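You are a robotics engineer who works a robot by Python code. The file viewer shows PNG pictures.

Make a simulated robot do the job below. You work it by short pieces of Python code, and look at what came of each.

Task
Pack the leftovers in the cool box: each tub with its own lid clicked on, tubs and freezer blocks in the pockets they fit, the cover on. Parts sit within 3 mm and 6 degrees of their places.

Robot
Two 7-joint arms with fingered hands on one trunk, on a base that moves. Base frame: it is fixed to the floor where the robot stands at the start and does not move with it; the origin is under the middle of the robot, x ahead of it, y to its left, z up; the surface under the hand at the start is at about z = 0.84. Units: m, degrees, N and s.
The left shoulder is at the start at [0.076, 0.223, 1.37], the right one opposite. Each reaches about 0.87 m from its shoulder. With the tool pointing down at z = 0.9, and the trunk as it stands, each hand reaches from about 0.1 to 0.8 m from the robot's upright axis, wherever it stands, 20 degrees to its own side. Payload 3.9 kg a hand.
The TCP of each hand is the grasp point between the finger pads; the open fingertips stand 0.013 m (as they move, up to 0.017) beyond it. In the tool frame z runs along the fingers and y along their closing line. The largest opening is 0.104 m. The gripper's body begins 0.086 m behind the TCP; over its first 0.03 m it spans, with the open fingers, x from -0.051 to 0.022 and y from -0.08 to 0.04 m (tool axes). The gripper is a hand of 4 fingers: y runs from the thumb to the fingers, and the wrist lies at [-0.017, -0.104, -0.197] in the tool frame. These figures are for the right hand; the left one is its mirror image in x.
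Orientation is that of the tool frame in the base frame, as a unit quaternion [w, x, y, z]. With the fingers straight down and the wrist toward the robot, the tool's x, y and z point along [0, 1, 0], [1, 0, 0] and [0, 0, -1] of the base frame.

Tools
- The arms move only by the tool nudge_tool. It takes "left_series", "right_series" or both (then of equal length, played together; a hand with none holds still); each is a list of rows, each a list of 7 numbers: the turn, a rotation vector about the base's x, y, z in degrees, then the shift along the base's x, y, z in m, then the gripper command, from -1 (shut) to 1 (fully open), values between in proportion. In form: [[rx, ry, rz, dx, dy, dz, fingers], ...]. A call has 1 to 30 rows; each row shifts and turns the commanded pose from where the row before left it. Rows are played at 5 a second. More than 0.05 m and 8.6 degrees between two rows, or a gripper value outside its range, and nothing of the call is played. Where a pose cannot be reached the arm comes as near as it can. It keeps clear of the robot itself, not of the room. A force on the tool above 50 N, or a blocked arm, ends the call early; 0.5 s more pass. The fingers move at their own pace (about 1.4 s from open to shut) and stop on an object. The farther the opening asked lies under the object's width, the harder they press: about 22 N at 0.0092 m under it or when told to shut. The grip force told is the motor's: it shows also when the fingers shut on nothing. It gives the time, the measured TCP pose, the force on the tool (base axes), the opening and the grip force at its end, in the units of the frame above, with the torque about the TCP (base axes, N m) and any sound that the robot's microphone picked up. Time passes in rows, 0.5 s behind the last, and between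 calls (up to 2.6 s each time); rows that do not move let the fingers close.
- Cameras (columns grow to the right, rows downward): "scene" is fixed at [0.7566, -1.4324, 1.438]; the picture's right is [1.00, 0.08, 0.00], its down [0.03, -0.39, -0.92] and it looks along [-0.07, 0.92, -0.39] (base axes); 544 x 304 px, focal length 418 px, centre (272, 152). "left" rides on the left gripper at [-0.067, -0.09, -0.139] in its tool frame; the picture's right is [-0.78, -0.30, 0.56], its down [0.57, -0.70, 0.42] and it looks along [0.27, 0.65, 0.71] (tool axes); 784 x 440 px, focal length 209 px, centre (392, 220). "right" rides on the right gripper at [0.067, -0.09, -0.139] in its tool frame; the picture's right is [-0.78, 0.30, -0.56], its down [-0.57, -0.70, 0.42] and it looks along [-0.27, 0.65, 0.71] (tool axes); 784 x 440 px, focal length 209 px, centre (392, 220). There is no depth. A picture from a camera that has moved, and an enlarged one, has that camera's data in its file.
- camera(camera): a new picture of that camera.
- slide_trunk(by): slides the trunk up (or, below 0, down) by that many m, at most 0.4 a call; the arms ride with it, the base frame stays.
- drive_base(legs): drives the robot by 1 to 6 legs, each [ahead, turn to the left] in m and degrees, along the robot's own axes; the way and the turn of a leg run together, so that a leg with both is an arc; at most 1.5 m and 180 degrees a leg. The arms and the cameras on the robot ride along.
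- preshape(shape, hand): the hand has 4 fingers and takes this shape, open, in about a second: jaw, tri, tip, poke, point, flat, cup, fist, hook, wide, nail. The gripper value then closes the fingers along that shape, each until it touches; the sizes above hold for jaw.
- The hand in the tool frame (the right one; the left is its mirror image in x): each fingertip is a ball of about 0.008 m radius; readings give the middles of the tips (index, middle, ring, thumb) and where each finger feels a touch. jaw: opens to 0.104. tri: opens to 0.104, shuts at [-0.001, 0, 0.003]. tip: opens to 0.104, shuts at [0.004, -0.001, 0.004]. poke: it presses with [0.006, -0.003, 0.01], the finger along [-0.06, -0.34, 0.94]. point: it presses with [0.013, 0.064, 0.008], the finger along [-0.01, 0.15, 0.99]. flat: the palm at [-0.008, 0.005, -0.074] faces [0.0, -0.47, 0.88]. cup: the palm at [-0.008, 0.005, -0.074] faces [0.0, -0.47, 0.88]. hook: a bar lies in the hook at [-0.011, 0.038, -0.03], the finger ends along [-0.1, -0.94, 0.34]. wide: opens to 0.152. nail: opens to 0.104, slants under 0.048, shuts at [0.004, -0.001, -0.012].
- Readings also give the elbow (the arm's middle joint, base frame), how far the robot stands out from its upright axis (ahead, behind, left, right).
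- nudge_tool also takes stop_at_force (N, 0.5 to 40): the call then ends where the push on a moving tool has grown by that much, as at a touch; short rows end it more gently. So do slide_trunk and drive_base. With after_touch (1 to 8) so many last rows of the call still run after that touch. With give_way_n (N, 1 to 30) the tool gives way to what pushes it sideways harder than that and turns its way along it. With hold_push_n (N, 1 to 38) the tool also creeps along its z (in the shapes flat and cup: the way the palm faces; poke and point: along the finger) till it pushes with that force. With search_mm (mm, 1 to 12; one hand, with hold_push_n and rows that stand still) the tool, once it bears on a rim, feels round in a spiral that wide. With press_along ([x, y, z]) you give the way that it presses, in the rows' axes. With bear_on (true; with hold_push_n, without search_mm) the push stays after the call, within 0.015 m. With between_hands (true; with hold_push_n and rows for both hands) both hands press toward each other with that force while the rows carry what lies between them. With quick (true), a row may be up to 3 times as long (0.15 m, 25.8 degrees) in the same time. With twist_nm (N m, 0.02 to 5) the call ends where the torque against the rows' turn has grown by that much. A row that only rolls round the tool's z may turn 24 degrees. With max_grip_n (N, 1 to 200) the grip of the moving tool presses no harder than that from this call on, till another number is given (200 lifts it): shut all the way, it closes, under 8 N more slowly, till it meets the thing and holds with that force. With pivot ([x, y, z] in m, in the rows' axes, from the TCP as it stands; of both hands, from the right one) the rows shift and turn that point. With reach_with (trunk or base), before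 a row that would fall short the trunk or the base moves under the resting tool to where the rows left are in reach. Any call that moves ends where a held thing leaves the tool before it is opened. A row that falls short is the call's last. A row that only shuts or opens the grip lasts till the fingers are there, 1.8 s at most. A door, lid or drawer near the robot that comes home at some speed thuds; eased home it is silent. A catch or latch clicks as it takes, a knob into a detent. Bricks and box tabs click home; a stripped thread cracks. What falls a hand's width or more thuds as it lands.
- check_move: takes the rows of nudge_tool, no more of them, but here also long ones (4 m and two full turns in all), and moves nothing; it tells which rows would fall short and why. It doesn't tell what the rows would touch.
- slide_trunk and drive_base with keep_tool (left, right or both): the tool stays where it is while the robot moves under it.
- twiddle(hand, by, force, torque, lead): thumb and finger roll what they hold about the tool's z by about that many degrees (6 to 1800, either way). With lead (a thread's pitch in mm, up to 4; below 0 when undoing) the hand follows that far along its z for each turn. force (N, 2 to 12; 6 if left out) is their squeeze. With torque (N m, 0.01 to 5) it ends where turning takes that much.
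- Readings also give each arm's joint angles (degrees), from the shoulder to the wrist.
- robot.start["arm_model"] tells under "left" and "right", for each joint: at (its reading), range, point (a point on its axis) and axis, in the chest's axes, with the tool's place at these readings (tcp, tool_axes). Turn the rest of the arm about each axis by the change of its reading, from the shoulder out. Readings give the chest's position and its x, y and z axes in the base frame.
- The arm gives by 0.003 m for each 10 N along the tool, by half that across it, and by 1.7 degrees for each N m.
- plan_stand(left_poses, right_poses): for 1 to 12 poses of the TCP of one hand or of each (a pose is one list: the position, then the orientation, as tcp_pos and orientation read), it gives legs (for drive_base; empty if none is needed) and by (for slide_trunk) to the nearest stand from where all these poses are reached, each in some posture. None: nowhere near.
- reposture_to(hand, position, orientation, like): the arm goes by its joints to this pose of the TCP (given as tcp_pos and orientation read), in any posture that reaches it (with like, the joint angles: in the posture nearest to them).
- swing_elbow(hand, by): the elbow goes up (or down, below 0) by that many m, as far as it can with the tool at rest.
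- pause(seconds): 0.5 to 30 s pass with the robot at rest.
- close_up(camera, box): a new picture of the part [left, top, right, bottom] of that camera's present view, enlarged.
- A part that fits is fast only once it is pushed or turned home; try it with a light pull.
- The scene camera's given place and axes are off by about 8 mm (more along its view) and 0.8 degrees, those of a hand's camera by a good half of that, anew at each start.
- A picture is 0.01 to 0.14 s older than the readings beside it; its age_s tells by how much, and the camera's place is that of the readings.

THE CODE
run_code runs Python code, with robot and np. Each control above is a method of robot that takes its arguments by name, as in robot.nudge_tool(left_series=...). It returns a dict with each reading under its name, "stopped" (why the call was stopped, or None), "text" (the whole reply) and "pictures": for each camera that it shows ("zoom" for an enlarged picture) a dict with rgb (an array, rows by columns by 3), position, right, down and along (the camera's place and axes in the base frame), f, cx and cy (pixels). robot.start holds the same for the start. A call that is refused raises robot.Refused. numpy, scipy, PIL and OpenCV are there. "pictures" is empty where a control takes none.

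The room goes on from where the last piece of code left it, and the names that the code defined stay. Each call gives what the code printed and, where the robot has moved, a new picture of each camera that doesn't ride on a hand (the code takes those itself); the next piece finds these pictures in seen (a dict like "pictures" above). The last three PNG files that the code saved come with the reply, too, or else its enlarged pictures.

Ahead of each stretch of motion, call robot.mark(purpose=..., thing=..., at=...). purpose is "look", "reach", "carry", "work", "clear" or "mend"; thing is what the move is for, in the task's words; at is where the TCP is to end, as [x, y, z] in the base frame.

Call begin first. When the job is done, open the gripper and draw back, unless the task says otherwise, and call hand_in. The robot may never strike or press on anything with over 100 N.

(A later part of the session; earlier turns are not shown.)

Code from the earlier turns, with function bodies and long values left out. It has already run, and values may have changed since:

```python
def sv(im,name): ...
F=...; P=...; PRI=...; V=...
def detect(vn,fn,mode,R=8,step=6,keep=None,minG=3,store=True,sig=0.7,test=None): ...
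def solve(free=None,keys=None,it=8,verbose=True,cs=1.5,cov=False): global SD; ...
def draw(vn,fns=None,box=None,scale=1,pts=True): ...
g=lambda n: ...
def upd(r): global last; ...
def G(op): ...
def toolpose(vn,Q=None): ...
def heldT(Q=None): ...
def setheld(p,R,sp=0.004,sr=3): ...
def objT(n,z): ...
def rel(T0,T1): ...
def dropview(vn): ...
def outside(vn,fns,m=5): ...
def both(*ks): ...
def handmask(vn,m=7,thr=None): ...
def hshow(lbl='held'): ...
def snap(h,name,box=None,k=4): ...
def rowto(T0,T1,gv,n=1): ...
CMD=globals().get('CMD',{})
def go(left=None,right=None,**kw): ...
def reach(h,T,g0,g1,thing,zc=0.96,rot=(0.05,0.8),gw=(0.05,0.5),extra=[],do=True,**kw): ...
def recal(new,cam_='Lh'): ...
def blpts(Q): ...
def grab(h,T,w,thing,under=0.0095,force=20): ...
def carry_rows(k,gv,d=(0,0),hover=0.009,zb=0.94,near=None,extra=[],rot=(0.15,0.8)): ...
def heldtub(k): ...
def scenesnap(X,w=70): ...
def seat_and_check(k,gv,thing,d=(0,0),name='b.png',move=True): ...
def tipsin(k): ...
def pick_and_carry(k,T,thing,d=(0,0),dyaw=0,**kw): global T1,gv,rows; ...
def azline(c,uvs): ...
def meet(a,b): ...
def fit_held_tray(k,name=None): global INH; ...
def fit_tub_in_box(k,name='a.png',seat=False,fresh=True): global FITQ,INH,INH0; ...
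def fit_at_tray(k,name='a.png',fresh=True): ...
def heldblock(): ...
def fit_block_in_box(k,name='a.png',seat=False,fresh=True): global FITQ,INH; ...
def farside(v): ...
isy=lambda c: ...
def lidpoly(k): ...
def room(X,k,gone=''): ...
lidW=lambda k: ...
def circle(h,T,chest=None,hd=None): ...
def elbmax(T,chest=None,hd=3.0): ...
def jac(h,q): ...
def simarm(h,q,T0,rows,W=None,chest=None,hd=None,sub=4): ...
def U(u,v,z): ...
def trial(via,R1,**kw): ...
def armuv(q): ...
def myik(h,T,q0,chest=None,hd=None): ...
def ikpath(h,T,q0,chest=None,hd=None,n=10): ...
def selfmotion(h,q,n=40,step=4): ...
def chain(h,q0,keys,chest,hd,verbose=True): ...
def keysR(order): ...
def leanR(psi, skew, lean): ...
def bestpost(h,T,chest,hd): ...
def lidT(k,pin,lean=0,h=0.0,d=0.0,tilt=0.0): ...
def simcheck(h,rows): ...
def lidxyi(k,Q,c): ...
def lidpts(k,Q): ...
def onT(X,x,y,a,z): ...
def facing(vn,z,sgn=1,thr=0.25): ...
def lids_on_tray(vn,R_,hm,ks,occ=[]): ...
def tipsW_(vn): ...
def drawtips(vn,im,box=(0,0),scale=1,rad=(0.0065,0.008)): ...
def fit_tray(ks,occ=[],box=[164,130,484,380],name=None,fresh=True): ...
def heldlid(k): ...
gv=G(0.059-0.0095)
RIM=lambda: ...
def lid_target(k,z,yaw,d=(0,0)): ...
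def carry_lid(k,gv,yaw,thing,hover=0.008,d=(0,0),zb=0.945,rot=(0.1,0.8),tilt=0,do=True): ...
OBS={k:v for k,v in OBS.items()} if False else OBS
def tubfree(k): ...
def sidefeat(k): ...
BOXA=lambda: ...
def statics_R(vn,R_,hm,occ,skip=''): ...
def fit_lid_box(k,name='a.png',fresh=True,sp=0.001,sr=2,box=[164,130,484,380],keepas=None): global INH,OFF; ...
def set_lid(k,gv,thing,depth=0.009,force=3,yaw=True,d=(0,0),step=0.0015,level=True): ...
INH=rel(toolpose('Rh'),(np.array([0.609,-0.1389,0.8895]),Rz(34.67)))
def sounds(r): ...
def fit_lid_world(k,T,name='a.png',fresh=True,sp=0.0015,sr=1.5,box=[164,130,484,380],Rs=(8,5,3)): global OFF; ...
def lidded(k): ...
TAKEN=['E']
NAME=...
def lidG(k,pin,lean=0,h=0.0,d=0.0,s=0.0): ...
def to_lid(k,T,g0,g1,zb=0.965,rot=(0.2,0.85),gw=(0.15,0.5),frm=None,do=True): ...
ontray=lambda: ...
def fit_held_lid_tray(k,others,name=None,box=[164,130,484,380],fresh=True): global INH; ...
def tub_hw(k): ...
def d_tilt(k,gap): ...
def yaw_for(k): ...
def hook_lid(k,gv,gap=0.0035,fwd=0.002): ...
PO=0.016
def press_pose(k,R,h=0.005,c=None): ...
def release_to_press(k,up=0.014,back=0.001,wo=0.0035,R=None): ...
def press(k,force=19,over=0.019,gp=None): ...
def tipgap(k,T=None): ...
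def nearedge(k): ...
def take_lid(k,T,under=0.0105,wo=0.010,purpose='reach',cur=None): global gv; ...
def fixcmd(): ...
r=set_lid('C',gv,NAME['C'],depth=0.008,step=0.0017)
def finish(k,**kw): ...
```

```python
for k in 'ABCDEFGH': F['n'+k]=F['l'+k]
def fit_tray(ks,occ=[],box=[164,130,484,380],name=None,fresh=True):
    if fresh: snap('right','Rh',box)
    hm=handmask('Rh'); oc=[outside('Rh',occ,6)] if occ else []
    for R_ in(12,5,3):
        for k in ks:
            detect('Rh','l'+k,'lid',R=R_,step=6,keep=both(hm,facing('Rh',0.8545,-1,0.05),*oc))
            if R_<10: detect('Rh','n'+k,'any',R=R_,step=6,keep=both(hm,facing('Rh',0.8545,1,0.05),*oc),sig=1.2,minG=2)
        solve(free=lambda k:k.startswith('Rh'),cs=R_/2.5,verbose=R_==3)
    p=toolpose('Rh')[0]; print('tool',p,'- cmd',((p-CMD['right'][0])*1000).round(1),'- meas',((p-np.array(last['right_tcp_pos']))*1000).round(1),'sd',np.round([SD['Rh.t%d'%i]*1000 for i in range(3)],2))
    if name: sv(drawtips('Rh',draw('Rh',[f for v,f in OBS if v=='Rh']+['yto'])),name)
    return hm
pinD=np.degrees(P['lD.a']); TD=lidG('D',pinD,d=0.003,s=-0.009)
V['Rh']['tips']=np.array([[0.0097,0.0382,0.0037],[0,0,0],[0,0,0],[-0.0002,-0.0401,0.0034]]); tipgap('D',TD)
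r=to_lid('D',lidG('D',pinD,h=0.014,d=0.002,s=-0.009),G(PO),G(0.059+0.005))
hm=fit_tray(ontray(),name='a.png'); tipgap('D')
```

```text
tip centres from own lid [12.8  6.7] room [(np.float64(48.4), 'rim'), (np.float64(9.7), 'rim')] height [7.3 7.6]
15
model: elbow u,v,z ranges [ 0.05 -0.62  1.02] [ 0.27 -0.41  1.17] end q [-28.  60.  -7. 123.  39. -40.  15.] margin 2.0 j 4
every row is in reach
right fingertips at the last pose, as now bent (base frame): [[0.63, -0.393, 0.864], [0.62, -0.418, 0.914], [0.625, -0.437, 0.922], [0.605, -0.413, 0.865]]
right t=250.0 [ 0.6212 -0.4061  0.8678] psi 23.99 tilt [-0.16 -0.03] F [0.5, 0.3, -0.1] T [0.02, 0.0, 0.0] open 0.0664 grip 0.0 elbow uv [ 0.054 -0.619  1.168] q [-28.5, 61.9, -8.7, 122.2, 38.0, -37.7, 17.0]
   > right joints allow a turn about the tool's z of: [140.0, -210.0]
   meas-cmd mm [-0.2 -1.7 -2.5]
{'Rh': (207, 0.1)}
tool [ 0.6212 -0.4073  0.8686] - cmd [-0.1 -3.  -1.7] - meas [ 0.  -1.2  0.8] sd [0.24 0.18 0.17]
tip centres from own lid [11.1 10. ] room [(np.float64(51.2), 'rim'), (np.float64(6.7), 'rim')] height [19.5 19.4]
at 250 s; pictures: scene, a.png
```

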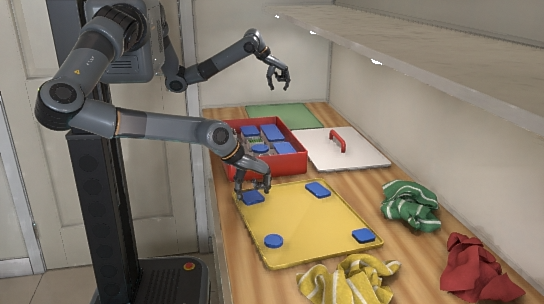

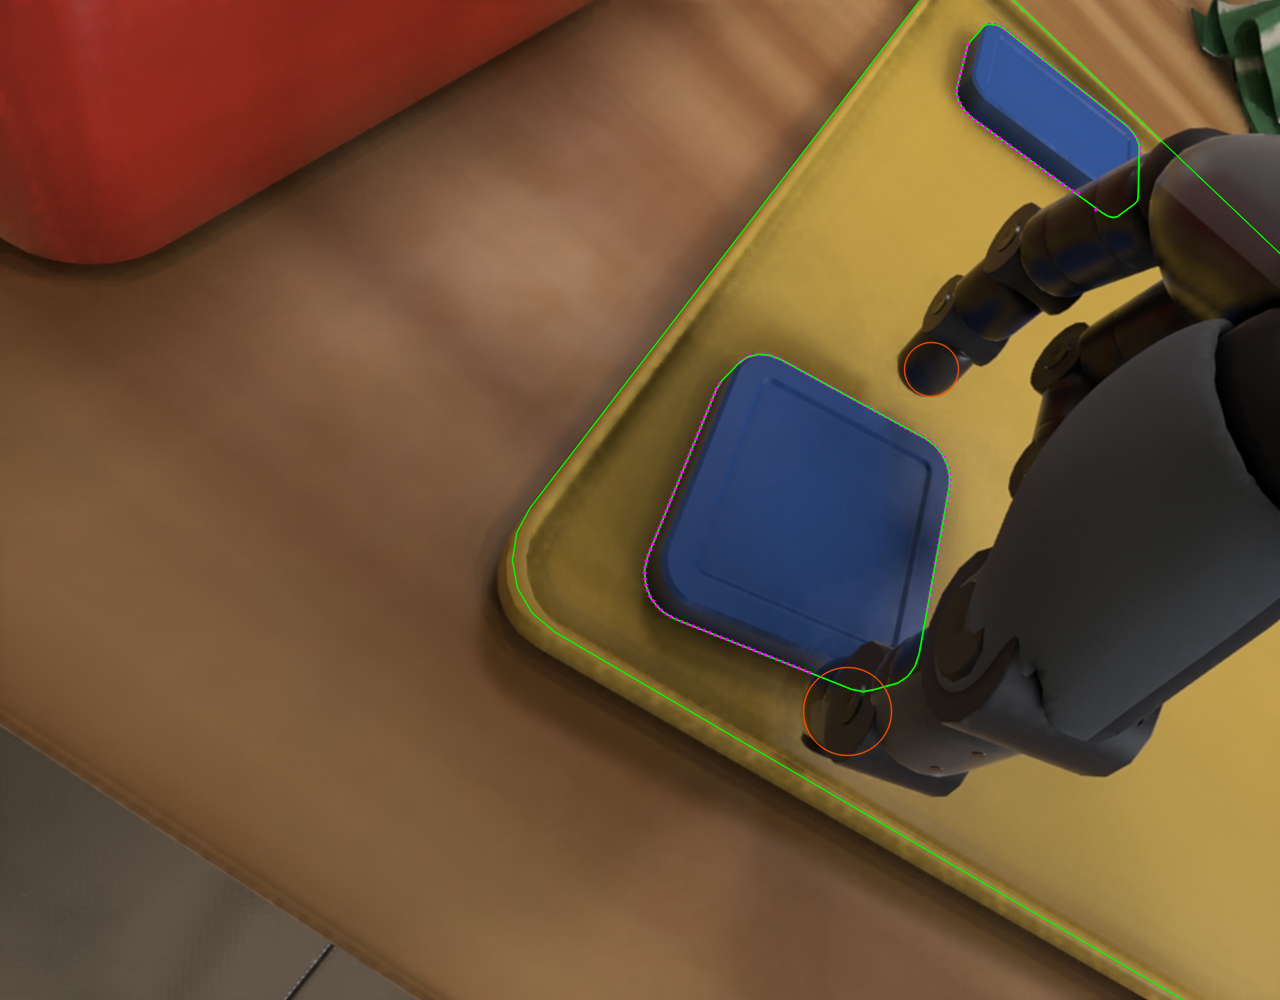

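```python
def take_lid(k,T,under=0.0105,wo=0.010,purpose='reach',cur=None):
    global gv
    w=lidW(k); cur=toolpose('Rh') if cur is None else cur; gv=G(w-under); go1=G(w+wo)
    r0=np.array(rowto(cur,T,go1,1))[0]; print('correction',r0[:3].round(2),(r0[3:6]*1000).round(1))
    dz=min(r0[5]+0.003,0)
    rows=[np.r_[r0[:5],dz*0.25,go1],[0,0,0,0,0,dz*0.75,go1]]+[[0,0,0,0,0,-0.0013,go1]]*5
    robot.mark(purpose=purpose,thing=NAME[k],at=T[0].tolist()); go(right=rows,max_grip_n=20,stop_at_force=2.5)
    dzz=last['right_tcp_pos'][2]-T[0][2]; print('above nominal %.1f mm'%(dzz*1000))
    if dzz>0.002: return False
    go(right=[[0,0,0,0,0,0,gv]]*2); print(last['right_fingertips'])
    if k not in TAKEN: TAKEN.append(k)
    return True
TD=lidG('D',pinD,d=0.0037,s=-0.009); tipgap('D',TD)
if take_lid('D',TD,wo=0.005): fit_held_lid_tray('D',ontray(),'b.png')
else: fit_tray(ontray(),name='b.png'); tipgap('D')
```

```text
tip centres from own lid [14.5  6.7] room [(np.float64(48.0), 'rim'), (np.float64(9.6), 'rim')] height [7.1 7.4]
correction [-0.02  0.31  0.25] [  1.6   3.9 -12.3]
right t=251.9 [ 0.6227 -0.4019  0.8568] psi 24.40 tilt [-0.06 -0.1 ] F [1.0, 0.5, 1.3] T [0.05, -0.05, -0.01] open 0.0583 grip 5.9 elbow uv [ 0.055 -0.613  1.158] q [-27.0, 60.7, -10.8, 120.6, 36.9, -37.1, 16.4]
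   > right_touch: [[0.0095, 0.0304, 0.0072], -, -, [0.0018, -0.0301, 0.0028]]
   > right joints allow a turn about the tool's z of: [150.0, -210.0]
   > stopped in row 7 (right hand): the force on the tool changed by as much as was asked; the commanded pose now lies on the row's line, as far along as the tool got
above nominal 0.5 mm
right t=253.0 [ 0.6224 -0.402   0.8567] psi 24.40 tilt [-0.06 -0.1 ] F [-0.6, -0.7, 1.0] T [0.05, 0.0, 0.0] open 0.0531 grip 11.5 elbow uv [ 0.055 -0.613  1.158] q [-27.0, 60.7, -10.9, 120.6, 36.9, -37.1, 16.4]
   > left_mean force: [-0.17, 0.02, 0.04]
   > right_mean force: [0.1, 0.14, 1.32]
   > right_touch: [[0.009, 0.029, 0.0049], -, -, [0.0004, -0.0308, 0.0025]]
   > right joints allow a turn about the tool's z of: [150.0, -210.0]
   meas-cmd mm [-0.3 -0.1 -0.1]
[[0.0092, 0.0335, 0.0043], [-0.0106, -0.0033, -0.0572], [-0.0298, -0.0053, -0.0645], [-0.0007, -0.0359, 0.0032]]
{'Rh': (68, 0.05)}
tool [ 0.6223 -0.4025  0.8568] - cmd [-0.4 -0.6  0. ] - meas [-0.1 -0.5  0.1] sd [0.48 0.49 0.67]
{'Rh': (150, 0.09)}
held [ 615.4 -391.6  845.4] yaw 34.02 roll -0.09 pitch -0.04 sd [0.41 0.32 0.19 0.19 0.15 0.17]
in hand [ 0.0127 -0.002   0.0113] moved [3.4 2.3] 1.78
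at 253 s; pictures: scene, b.png
```

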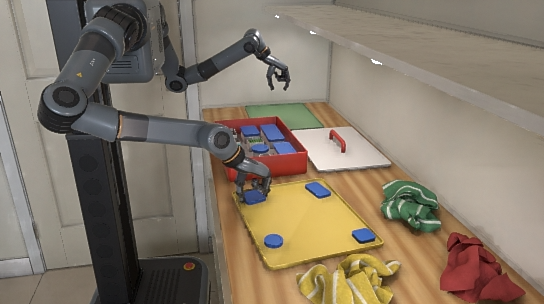

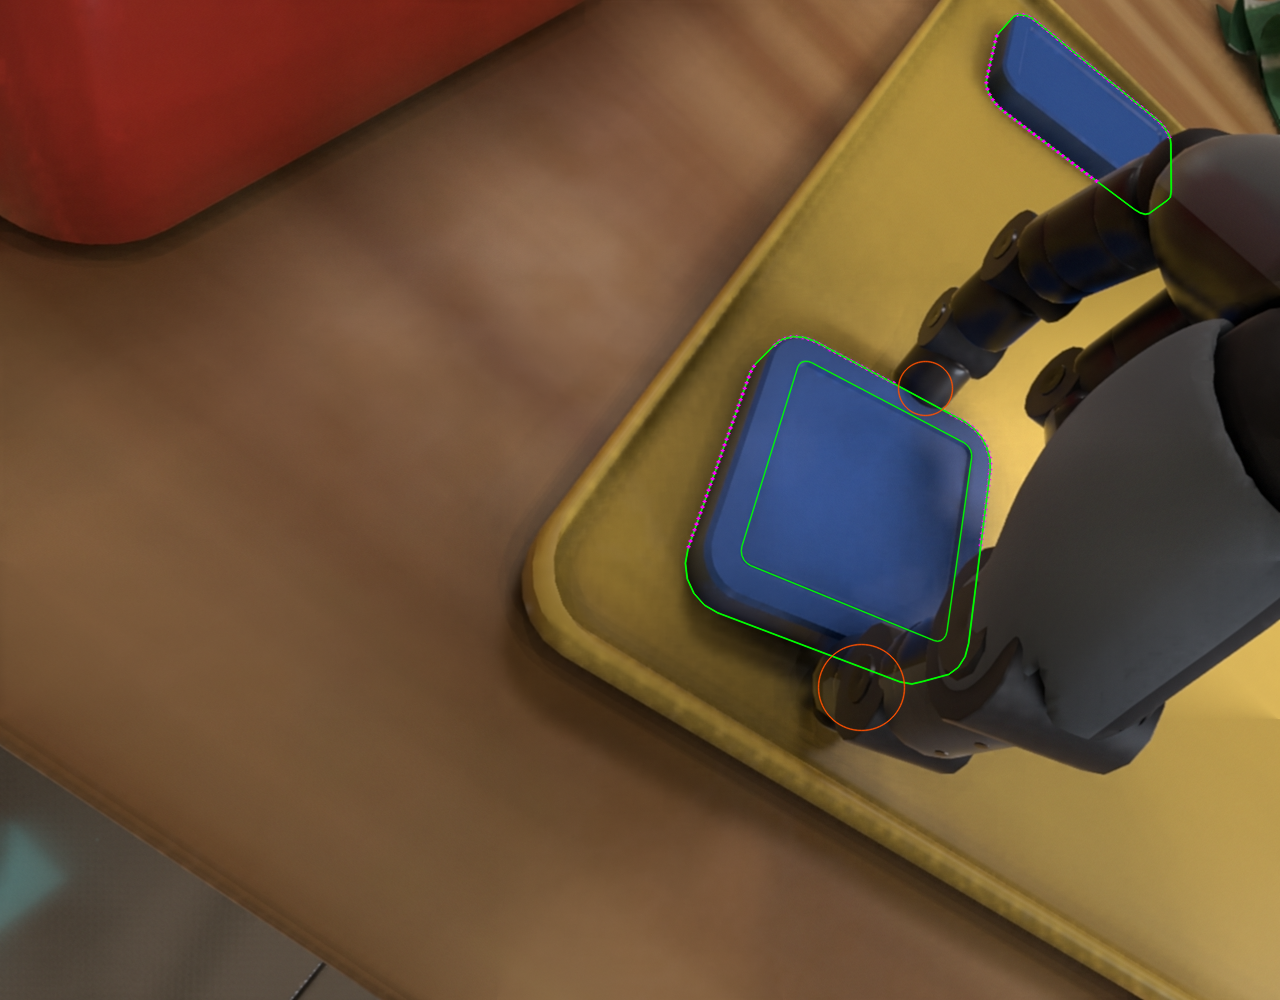

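```python
print(yaw_for('D'))
r=carry_lid('D',gv,yaw_for('D'),NAME['D'],hover=0.010)
if r: fit_lid_box('D',sp=0.001,sr=2)
```

```text
18.73028423569236
13 [ 0.5871 -0.0772  0.9168] 9.09291518132303
model: elbow u,v,z ranges [ 0.05 -0.62  1.03] [ 0.22 -0.49  1.17] end q [  9.  27. -56. 122. -11. -86.  63.] margin 4.0 j 4
every row is in reach
right fingertips at the last pose, as now bent (base frame): [[0.616, -0.063, 0.913], [0.584, -0.089, 0.974], [0.585, -0.109, 0.981], [0.55, -0.085, 0.914]]
right t=256.1 [ 0.5829 -0.0779  0.9189] psi 9.24 tilt [-0.19  0.31] F [0.2, 0.1, -0.1] T [0.01, 0.03, 0.0] open 0.0531 grip 10.4 elbow uv [ 0.211 -0.489  1.032] q [8.5, 26.4, -55.5, 122.2, -11.1, -86.4, 62.8]
   > right_touch: [[0.009, 0.028, 0.0044], -, -, [0.0012, -0.0315, 0.0034]]
   > right joints allow a turn about the tool's z of: [60.0, -270.0]
   meas-cmd mm [-4.2 -0.7  2.1]
{'Rh': (829, 0.33), 'Sh': (69, 0.28)}
held [580.  -65.5 905.8] yaw 18.08 roll -0.53 pitch 0.01 sd [0.11 0.07 0.14 0.19 0.29 0.23]
in hand [ 0.0127 -0.0019  0.0118] tool [ 0.5839 -0.0778  0.9175] -cmd [-3.2 -0.7  0.8]
off tub (depth,side) mm [-3.26  0.4 ] yaw -0.65 bottom over rim 10.3 far edge up -0.02 left edge up -0.53 deg
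at 256 s; pictures: scene, a.png
```

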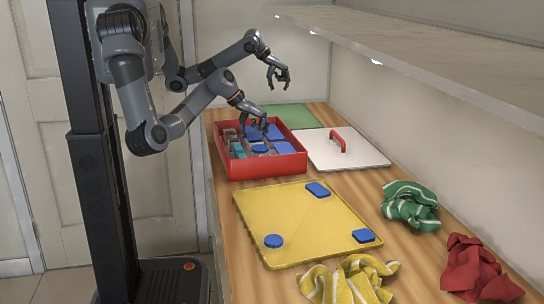

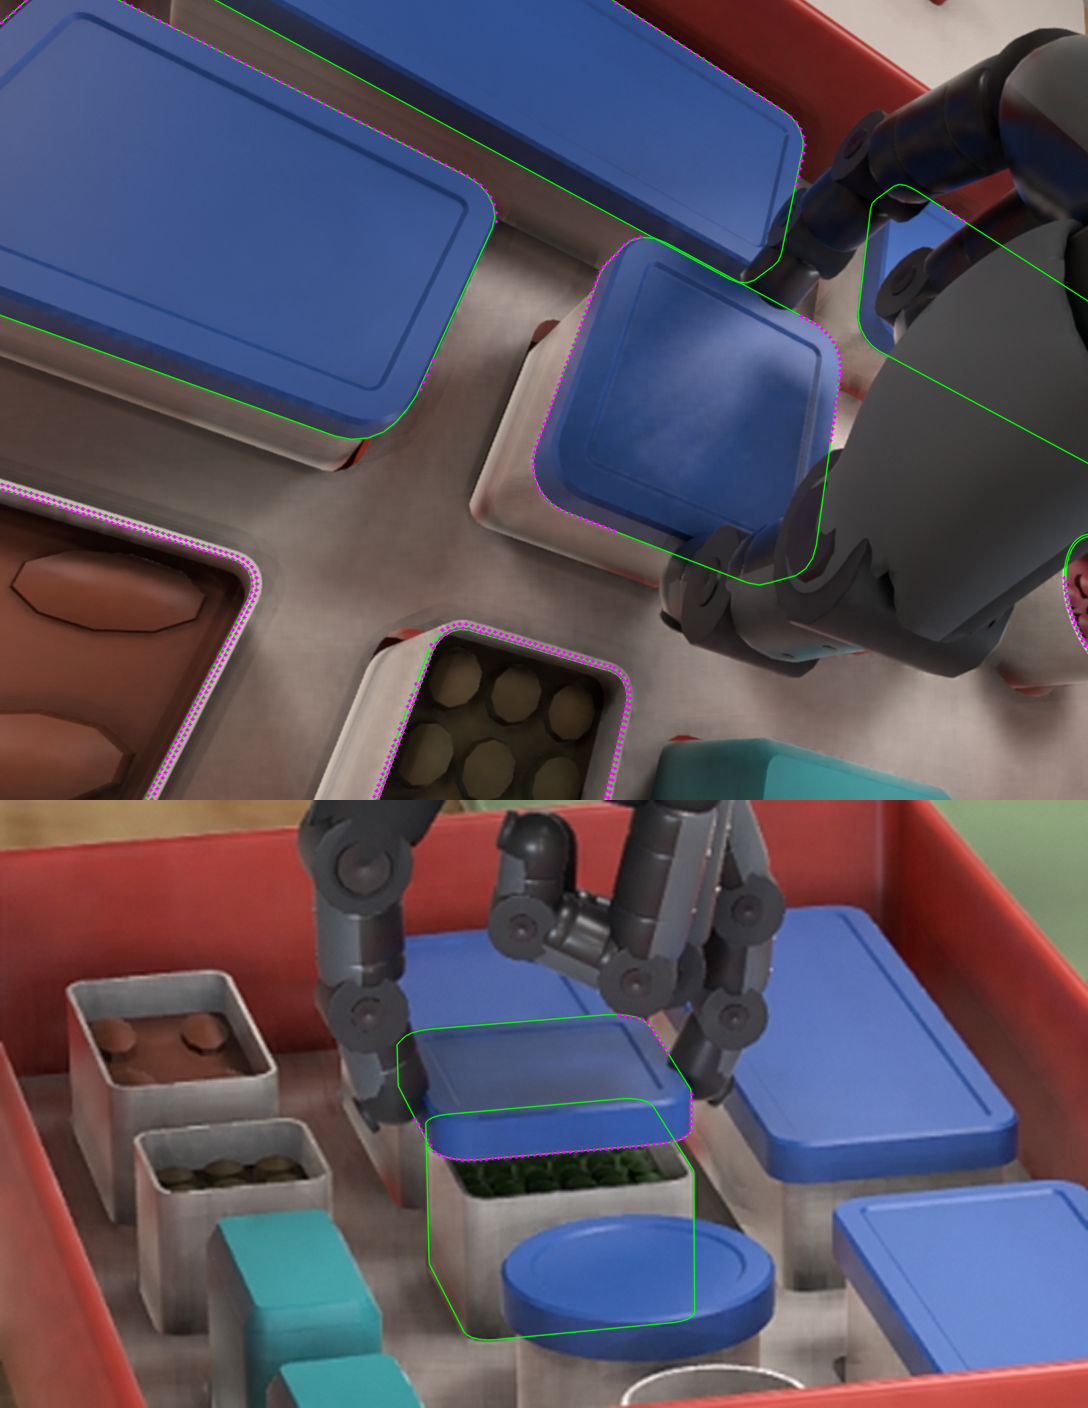

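```python
solve(free=lambda q:q.startswith(('Rh','tG.x','tG.y','tG.a')),cs=1.0)
hm=handmask('Rh'); statics_R('Rh',3,hm,['hs'],skip='D'); solve(free=lambda q:q.startswith(('Rh','tG.x','tG.y','tG.a','tH.x','tH.y','tH.a')),cs=1.0)
print({k:round((P[k]-PRI[k][0])*1000,2) for k in P if tubfree(k) and k[1] in 'GH'})
fit_lid_box('D',fresh=False,sp=0.001,sr=2)
r=set_lid('D',gv,NAME['D'],depth=0.008,step=0.0017); fit_lid_box('D',sp=0.001,sr=1.5)
```

```text
{'Rh': (829, 0.15)}
{'R6': (48, 0.11), 'Rh': (824, 0.13)}
{'tH.x': np.float64(-0.12), 'tH.y': np.float64(-0.03), 'tH.a': np.float64(2.53), 'tG.x': np.float64(-0.15), 'tG.y': np.float64(-0.26), 'tG.a': np.float64(0.84)}
{'Rh': (824, 0.12), 'Sh': (69, 0.23)}
held [579.9 -65.6 905.8] yaw 18.16 roll -0.59 pitch -0.02 sd [0.11 0.07 0.14 0.19 0.29 0.23]
in hand [ 0.0127 -0.0019  0.0118] tool [ 0.5838 -0.0779  0.9175] -cmd [-3.3 -0.8  0.8]
off tub (depth,side) mm [-3.34  0.37] yaw -0.57 bottom over rim 10.3 far edge up 0.01 left edge up -0.59 deg
corr [0.55 0.21 0.57] [ 3.4  0.7 -6.9]
right t=258.7 [ 0.5881 -0.0763  0.9005] psi 9.90 tilt [-0.2   0.47] F [-0.3, 0.1, 1.0] T [0.02, -0.03, -0.02] open 0.0528 grip 10.4 elbow uv [ 0.211 -0.491  1.026] q [8.1, 26.6, -55.7, 119.5, -11.4, -83.0, 63.1]
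   > right_touch: [[0.0096, 0.0289, 0.004], -, -, [0.0007, -0.0308, 0.0032]]
   > right joints allow a turn about the tool's z of: [60.0, -270.0]
   > stopped in row 8 (right hand): the force on the tool changed by as much as was asked; the commanded pose now lies on the row's line, as far along as the tool got
{'Rh': (713, 0.15), 'Sh': (37, 0.3)}
held [583.8 -64.8 889.4] yaw 18.95 roll -0.21 pitch 0.28 sd [0.13 0.07 0.15 0.23 0.32 0.21]
in hand [ 0.0128 -0.002   0.0109] tool [ 0.5879 -0.0771  0.9003] -cmd [-0.2 -0.8 -0.2]
off tub (depth,side) mm [ 0.61 -0.15] yaw 0.22 bottom over rim -6.0 far edge up -0.28 left edge up -0.21 deg
at 259 s; pictures: scene, a.png
```

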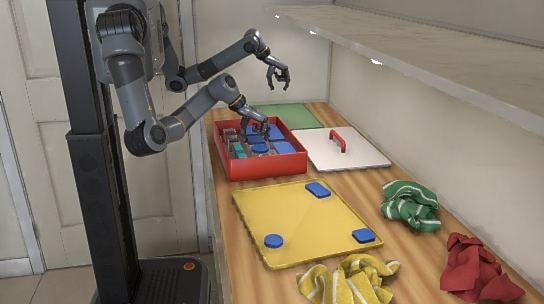

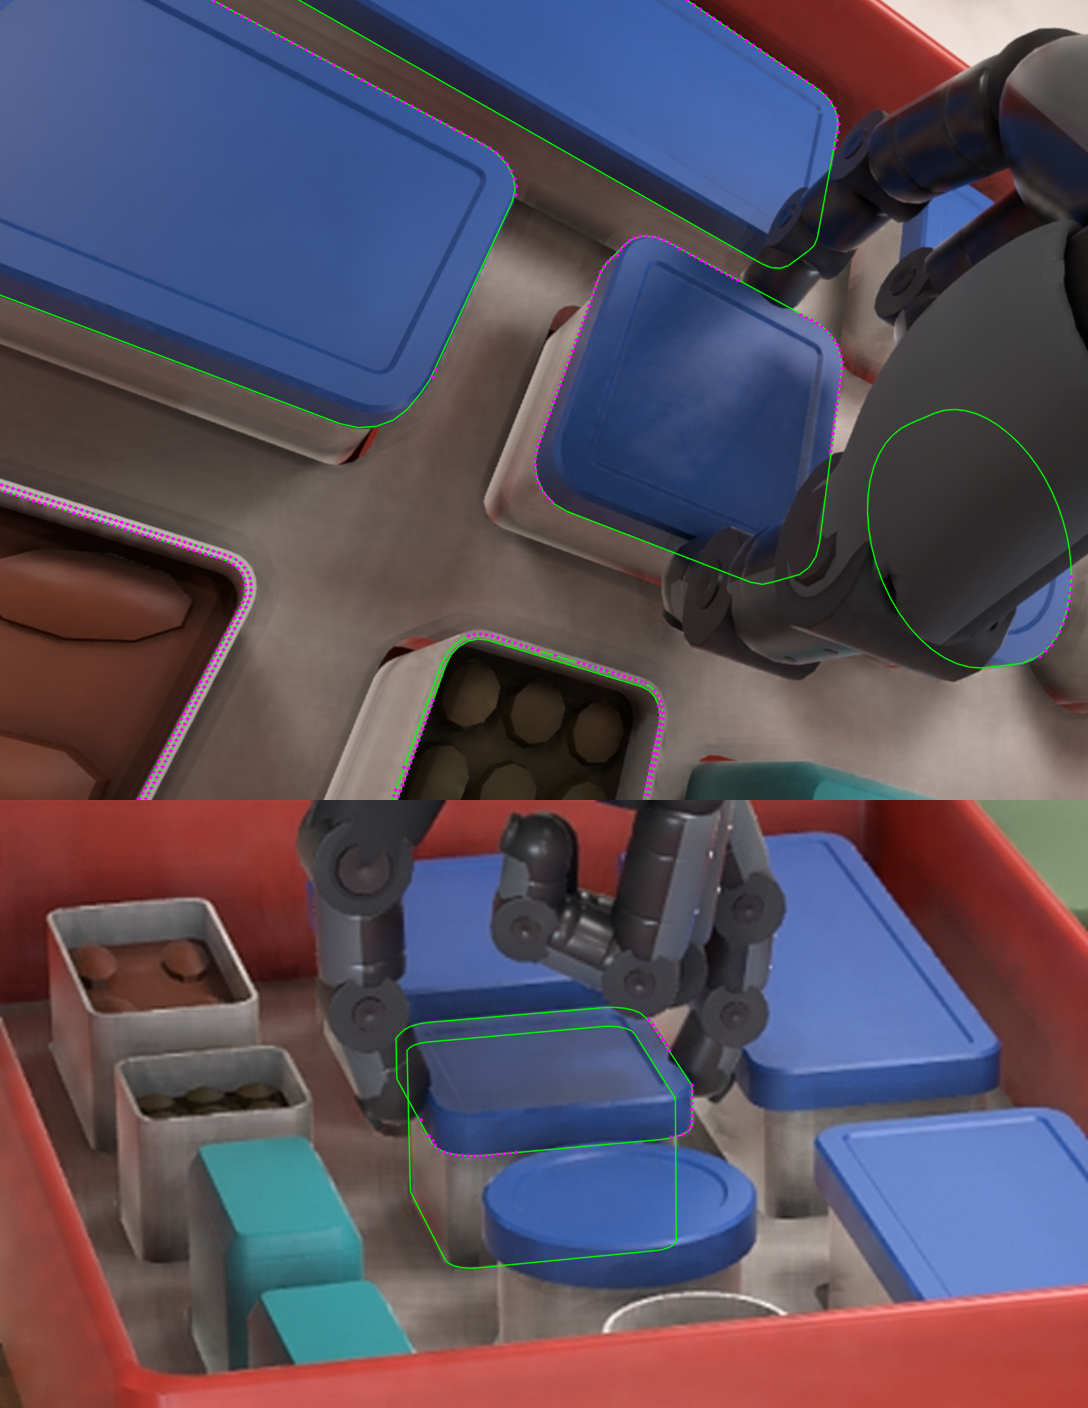

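```python
print(finish('D',up=0.014,back=0.001,wo=0.003))
```

```text
right t=260.7 [ 0.5851 -0.0676  0.9144] psi 9.82 tilt [0.54 0.29] F [0.5, -0.2, -0.5] T [0.01, 0.02, 0.0] open 0.0195 grip 6.8 elbow uv [ 0.217 -0.481  1.027] q [9.4, 24.7, -55.6, 120.4, -10.7, -86.3, 62.2]
   > right joints allow a turn about the tool's z of: [60.0, -270.0]
   meas-cmd mm [ 0.3  0.2 -1.9]
{'Rh': (887, 0.15), 'Sh': (49, 0.25)}
held [583.2 -64.6 889.5] yaw 18.05 roll -0.17 pitch -0.04 sd [0.11 0.09 0.16 0.21 0.38 0.24]
tool [ 0.5858 -0.0685  0.9148] -cmd [ 1.  -0.6 -1.5]
off tub (depth,side) mm [0.15 0.25] yaw -0.68 bottom over rim -6.00 far edge up 0.03 left edge up -0.17 deg
right t=263.1 [ 0.5851 -0.0666  0.9102] psi 9.82 tilt [0.44 0.53] F [0.2, -0.1, 2.3] T [0.02, 0.04, -0.01] open 0.0147 grip 0.1 elbow uv [ 0.217 -0.479  1.027] q [9.1, 24.4, -55.6, 119.6, -10.9, -85.6, 62.2]
   > right_touch: [[0.0131, 0.016, 0.0128], -, -, [0.0047, -0.02, 0.0132]]
   > right joints allow a turn about the tool's z of: [60.0, -270.0]
   > heard: snap
   > stopped in row 10 (right hand): the force on the tool changed by as much as was asked; the commanded pose now lies on the row's line, as far along as the tool got
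['heard: snap'] [[0.0082, 0.0143, 0.0037], [-0.011, -0.0029, -0.0463], [-0.03, -0.006, -0.0541], [-0.0003, -0.0162, 0.0035]]
{'Rh': (843, 0.16), 'Sh': (44, 0.42)}
held [583.4 -64.6 888.3] yaw 18.18 roll -0.29 pitch -0.04 sd [0.09 0.09 0.14 0.21 0.32 0.24]
tool [ 0.5859 -0.0672  0.9103] -cmd [ 0.8 -0.6  0.1]
off tub (depth,side) mm [0.33 0.14] yaw -0.55 bottom over rim -7.11 far edge up 0.03 left edge up -0.29 deg
True
at 263 s; pictures: scene, b.png, a.png
```

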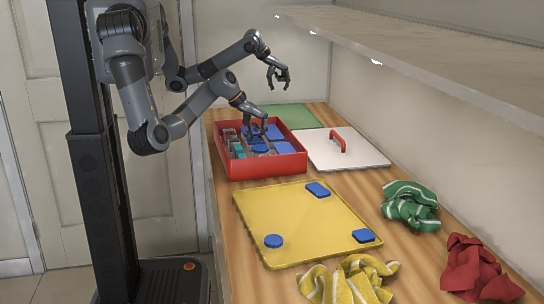

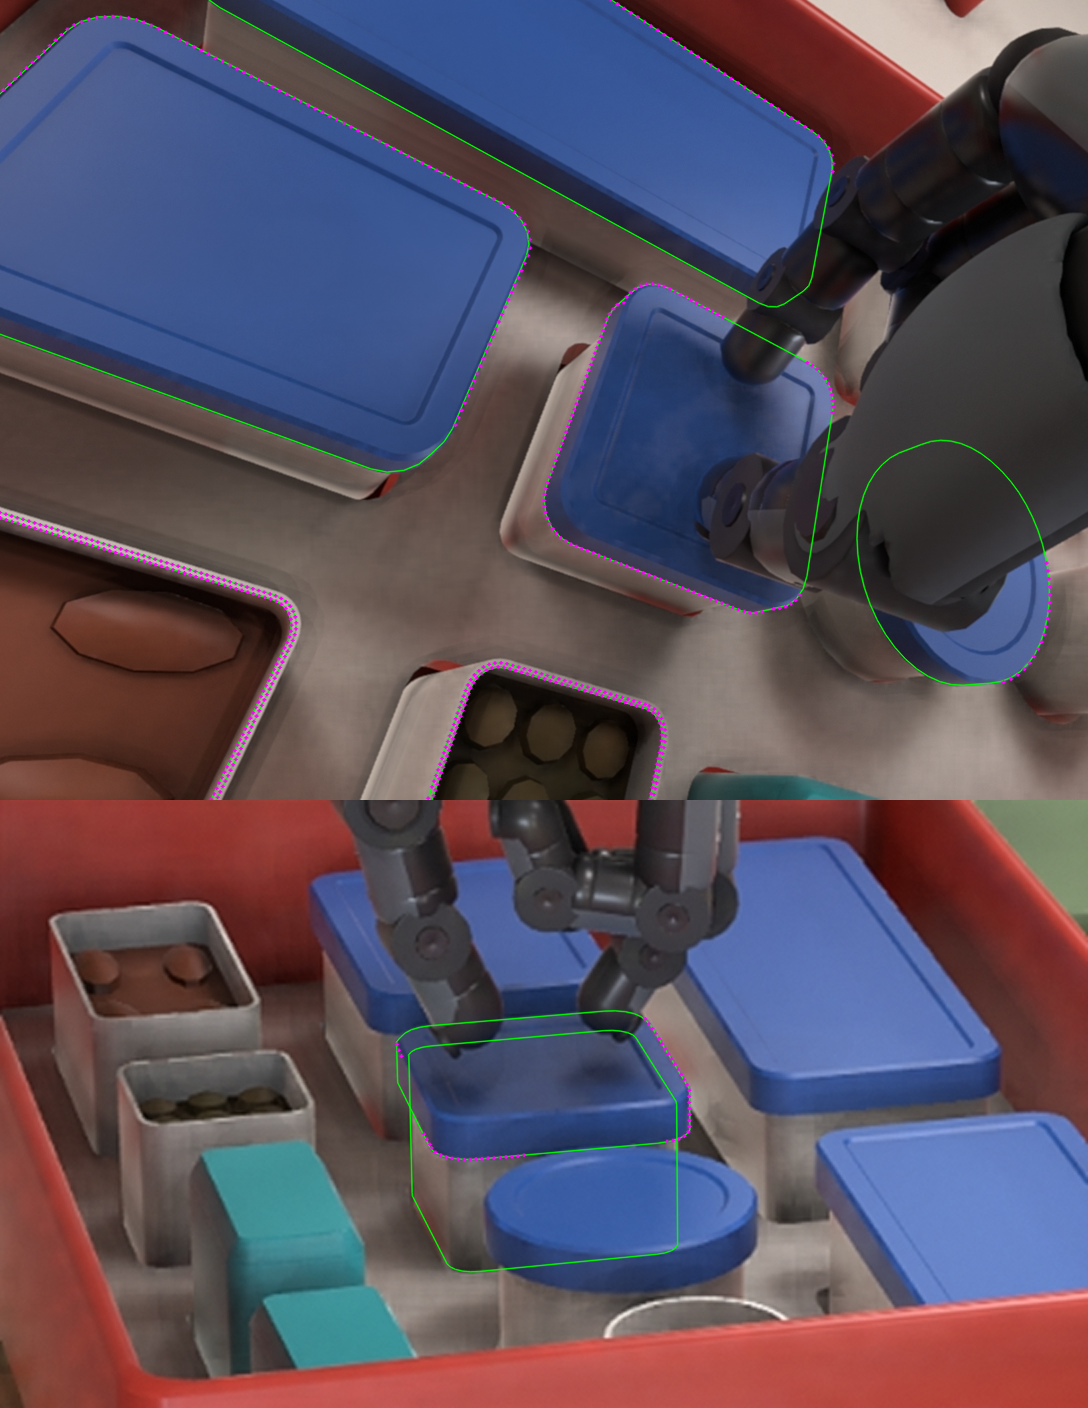

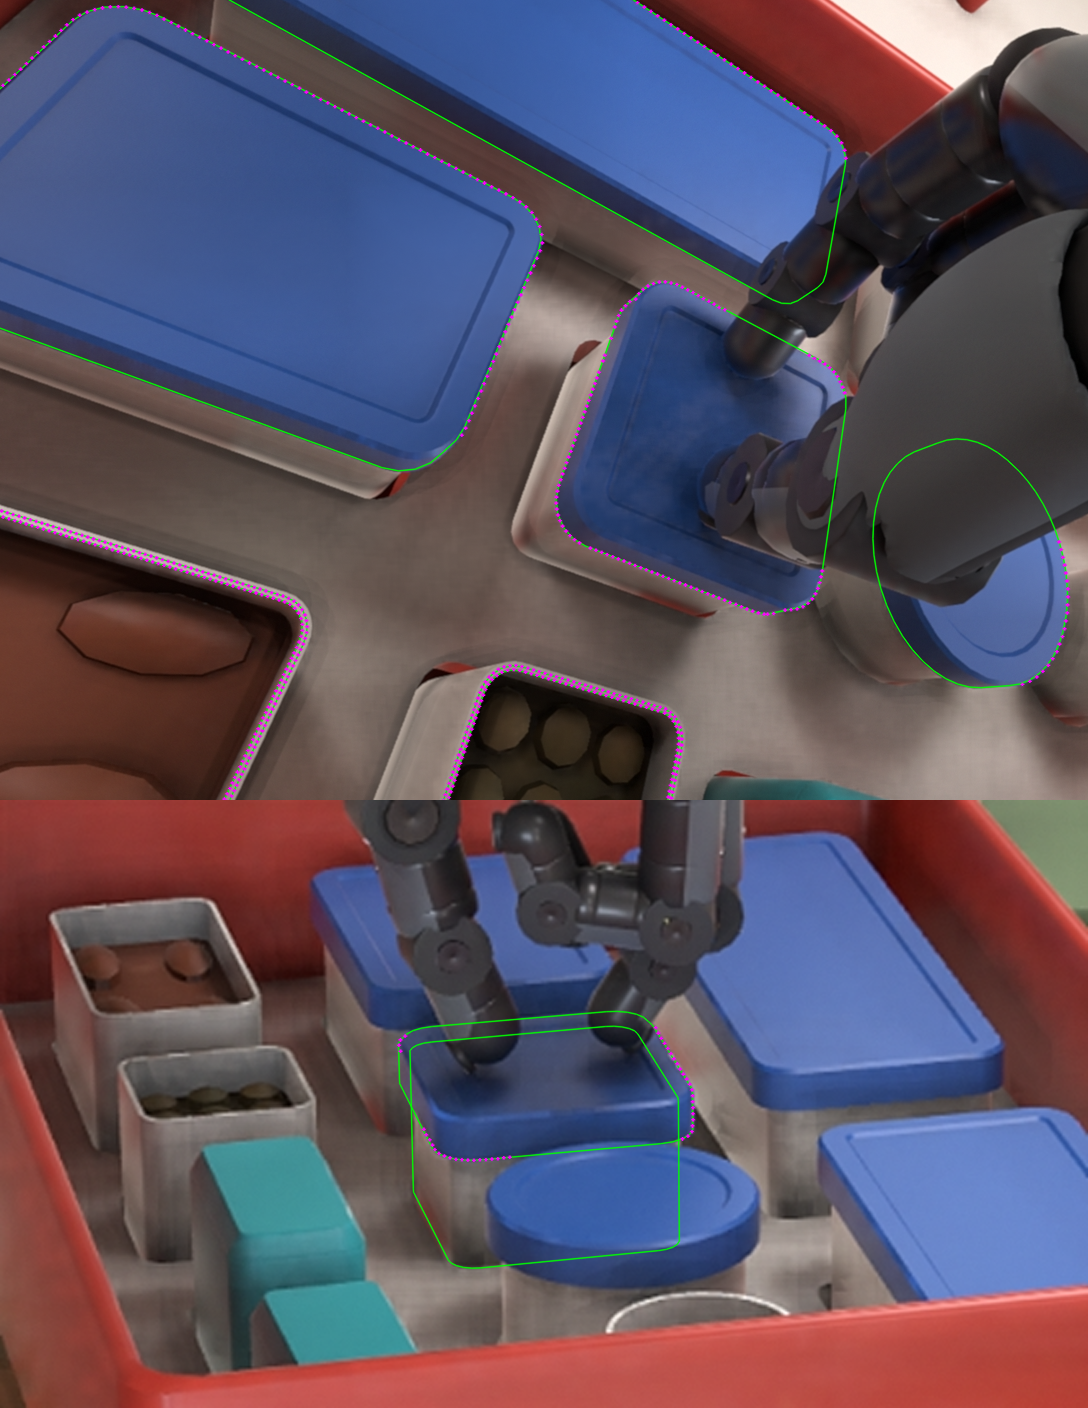

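```python
TF=lidG('F',-20)
r=to_lid('F',lidG('F',-20,h=0.013),G(PO),G(0.046+0.012))
hm=fit_tray(ontray(),name='a.png'); tipgap('F')
```

```text
18
model: elbow u,v,z ranges [ 0.07 -0.59  1.03] [ 0.22 -0.48  1.11] end q [-17.  46.   5.  99.  20. -55.  46.] margin 7.0 j 4
every row is in reach
right fingertips at the last pose, as now bent (base frame): [[0.705, -0.604, 0.864], [0.68, -0.612, 0.914], [0.667, -0.627, 0.922], [0.674, -0.596, 0.865]]
right t=267.2 [ 0.6882 -0.6039  0.8672] psi -29.23 tilt [-0.1  -0.06] F [-0.5, 0.2, 0.1] T [0.02, 0.03, 0.02] open 0.0558 grip 0.2 elbow uv [ 0.086 -0.582  1.098] q [-16.8, 46.0, 4.7, 98.4, 20.2, -55.1, 46.8]
   > right joints allow a turn about the tool's z of: [150.0, -130.0]
   meas-cmd mm [-0.2 -2.1 -2.1]
{'Rh': (87, 0.15)}
tool [ 0.6891 -0.6039  0.8669] - cmd [ 0.7 -2.1 -2.4] - meas [ 0.9 -0.  -0.3] sd [0.36 0.35 0.25]
tip centres from own lid [16.  12.3] room [(np.float64(59.2), 'rim'), (np.float64(11.1), 'rim')] height [17.6 19. ]
at 267 s; pictures: scene, a.png
```

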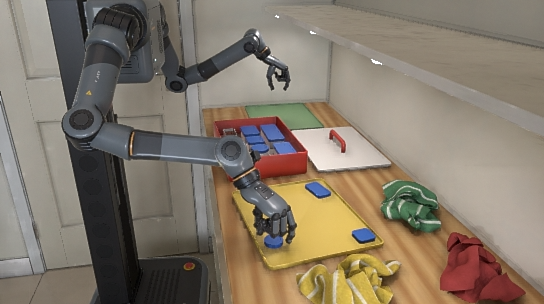

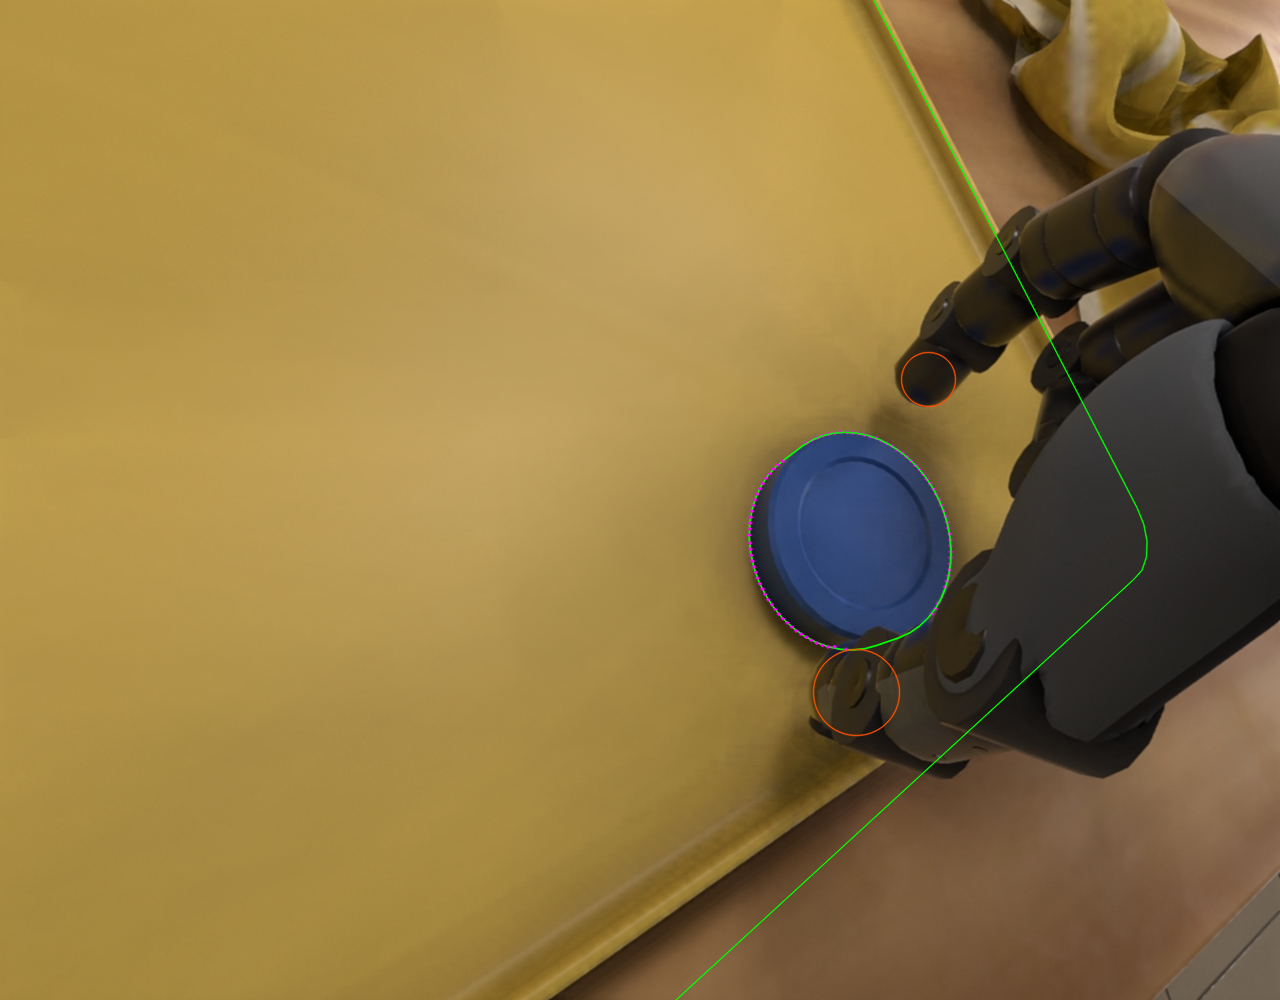

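```python
def fit_held_lid_tray(k,others,name=None,box=[164,130,484,380],fresh=True):
    global INH
    heldlid(k); setheld(*objT('l'+k,P['ytray.z']),0.004,3); PRI['h.z']=(P['h.z'],0.0002);PRI['h.r1']=(0,0.003);PRI['h.r2']=(0,0.003)
    if k in 'EF': PRI['h.a']=(P['h.a'],0)
    if fresh: snap('right','Rh',box)
    else: dropview('Rh')
    p,R=toolpose('Rh'); c=p+R@np.array([0.004,-0.001,0.0115]); e=R[:2,1]; P['h.x'],P['h.y']=g('l'+k)+e*((c[:2]-g('l'+k))@e)
    hm=handmask('Rh'); F['hs2']=F['hs']; oc=outside('Rh',['hs'],12)
    for R_ in(20,10,5,3):
        for j in others:
            detect('Rh','l'+j,'lid',R=min(R_,12),step=6,keep=both(hm,facing('Rh',0.8545,-1,0.05),oc))
            if R_<10: detect('Rh','n'+j,'any',R=R_,step=6,keep=both(hm,facing('Rh',0.8545,1,0.05),oc),sig=1.2,minG=2)
        detect('Rh','hs','lid',R=R_,step=6,keep=both(hm,facing('Rh',0.8545,-1,0.05)))
        if R_<20: detect('Rh','hs2','any',R=min(R_,8),step=6,keep=both(hm,facing('Rh',0.8545,1,0.05)),sig=1.2,minG=2)
        solve(free=lambda k:k.startswith(('Rh','h.')),cs=R_/2.5,verbose=R_==3)
    hshow(); INH=rel(toolpose('Rh'),heldT()); print('tool',toolpose('Rh')[0],'in hand',INH[0],'moved',((heldT()[0][:2]-g('l'+k))*1000).round(1),round(np.degrees(P['h.a']-P[f'l{k}.a']),2))
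    if name: sv(drawtips('Rh',draw('Rh',[f for v,f in OBS if v=='Rh']+['hr'])),name)
good=lambda: last['right_finger_force']>6 and np.linalg.norm(INH[0]-[0.004,-0.001,0.0115])<0.0035
if take_lid('F',lidG('F',-20,d=0.001),wo=0.008):
    fit_held_lid_tray('F',ontray(),'b.png')
    if good():
        r=carry_lid('F',gv,25,NAME['F'],hover=0.010,rot=(0.1,0.8))
        if r: fit_lid_box('F',sp=0.001,sr=2)
```

```text
correction [0.11 0.06 0.18] [  0.3   1.8 -10.6]
right t=269.1 [ 0.6891 -0.602   0.8557] psi -29.23 tilt [-0.1  -0.06] F [0.7, -0.3, 0.9] T [0.0, 0.01, -0.01] open 0.0538 grip 0.0 elbow uv [ 0.089 -0.578  1.095] q [-16.4, 45.1, 3.9, 97.1, 19.1, -53.9, 46.9]
   > right_touch: [[0.0142, 0.0351, 0.013], -, -, -]
   > right joints allow a turn about the tool's z of: [150.0, -130.0]
   > stopped in row 7 (right hand): the force on the tool changed by as much as was asked; the commanded pose now lies on the row's line, as far along as the tool got
above nominal -0.6 mm
right t=270.0 [ 0.6892 -0.6021  0.8561] psi -29.23 tilt [-0.1  -0.06] F [-0.4, -0.9, 0.9] T [0.01, 0.0, 0.02] open 0.0418 grip 18.7 elbow uv [ 0.089 -0.578  1.095] q [-16.4, 45.2, 3.9, 97.1, 19.1, -53.9, 46.9]
   > left_mean force: [-0.19, -0.06, -0.27]
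   > right_mean force: [-0.15, 0.08, 0.86]
   > right_touch: [[0.0092, 0.0233, 0.006], -, -, [0.0009, -0.0256, 0.004]]
   > right joints allow a turn about the tool's z of: [150.0, -130.0]
   meas-cmd mm [ 0.1 -0.1  0.4]
[[0.0085, 0.0277, 0.0039], [-0.011, -0.0029, -0.0463], [-0.0301, -0.008, -0.0553], [0.0005, -0.0311, 0.0029]]
{'Rh': (74, 0.14)}
held [ 690.3 -596.5  845.3] yaw 0.00 roll 0.02 pitch -0.04 sd [0.86 0.84 0.2  0.   0.16 0.16]
tool [ 0.6887 -0.6017  0.8569] in hand [ 0.0053 -0.0011  0.0115] moved [0.5 0.7] 0.0
15 [ 0.6334 -0.2099  0.917 ] -4.253366450449694
model: elbow u,v,z ranges [ 0.07 -0.59  1.05] [ 0.17 -0.54  1.11] end q [ -1.  36. -38. 126.  -6. -83.  63.] margin 11.0 j 4
every row is in reach
right fingertips at the last pose, as now bent (base frame): [[0.66, -0.203, 0.915], [0.629, -0.221, 0.965], [0.623, -0.239, 0.974], [0.602, -0.208, 0.916]]
right t=273.5 [ 0.6334 -0.2109  0.9186] psi -4.05 tilt [-0.25 -0.23] F [0.7, 0.0, -0.2] T [-0.03, -0.04, -0.03] open 0.0393 grip 8.8 elbow uv [ 0.164 -0.539  1.051] q [-1.2, 36.5, -38.2, 126.5, -5.7, -82.6, 62.7]
   > right_touch: [[0.0092, 0.021, 0.0043], -, -, [0.0011, -0.0243, 0.0033]]
   > right joints allow a turn about the tool's z of: [70.0, -260.0]
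   meas-cmd mm [ 0.  -1.   1.6]
{'Rh': (235, 0.29), 'Sh': (30, 0.84)}
held [ 632.1 -205.   906.6] yaw 25.08 roll -0.60 pitch -0.06 sd [0.12 0.11 0.11 0.   0.39 0.32]
in hand [ 0.0057 -0.0011  0.0115] tool [ 0.6327 -0.2107  0.9182] -cmd [-0.6 -0.8  1.1]
off tub (depth,side) mm [-0.67 -0.28] yaw 0.00 bottom over rim 11.1 far edge up 0.12 left edge up -0.59 deg
at 273 s; pictures: scene, b.png, a.png
```

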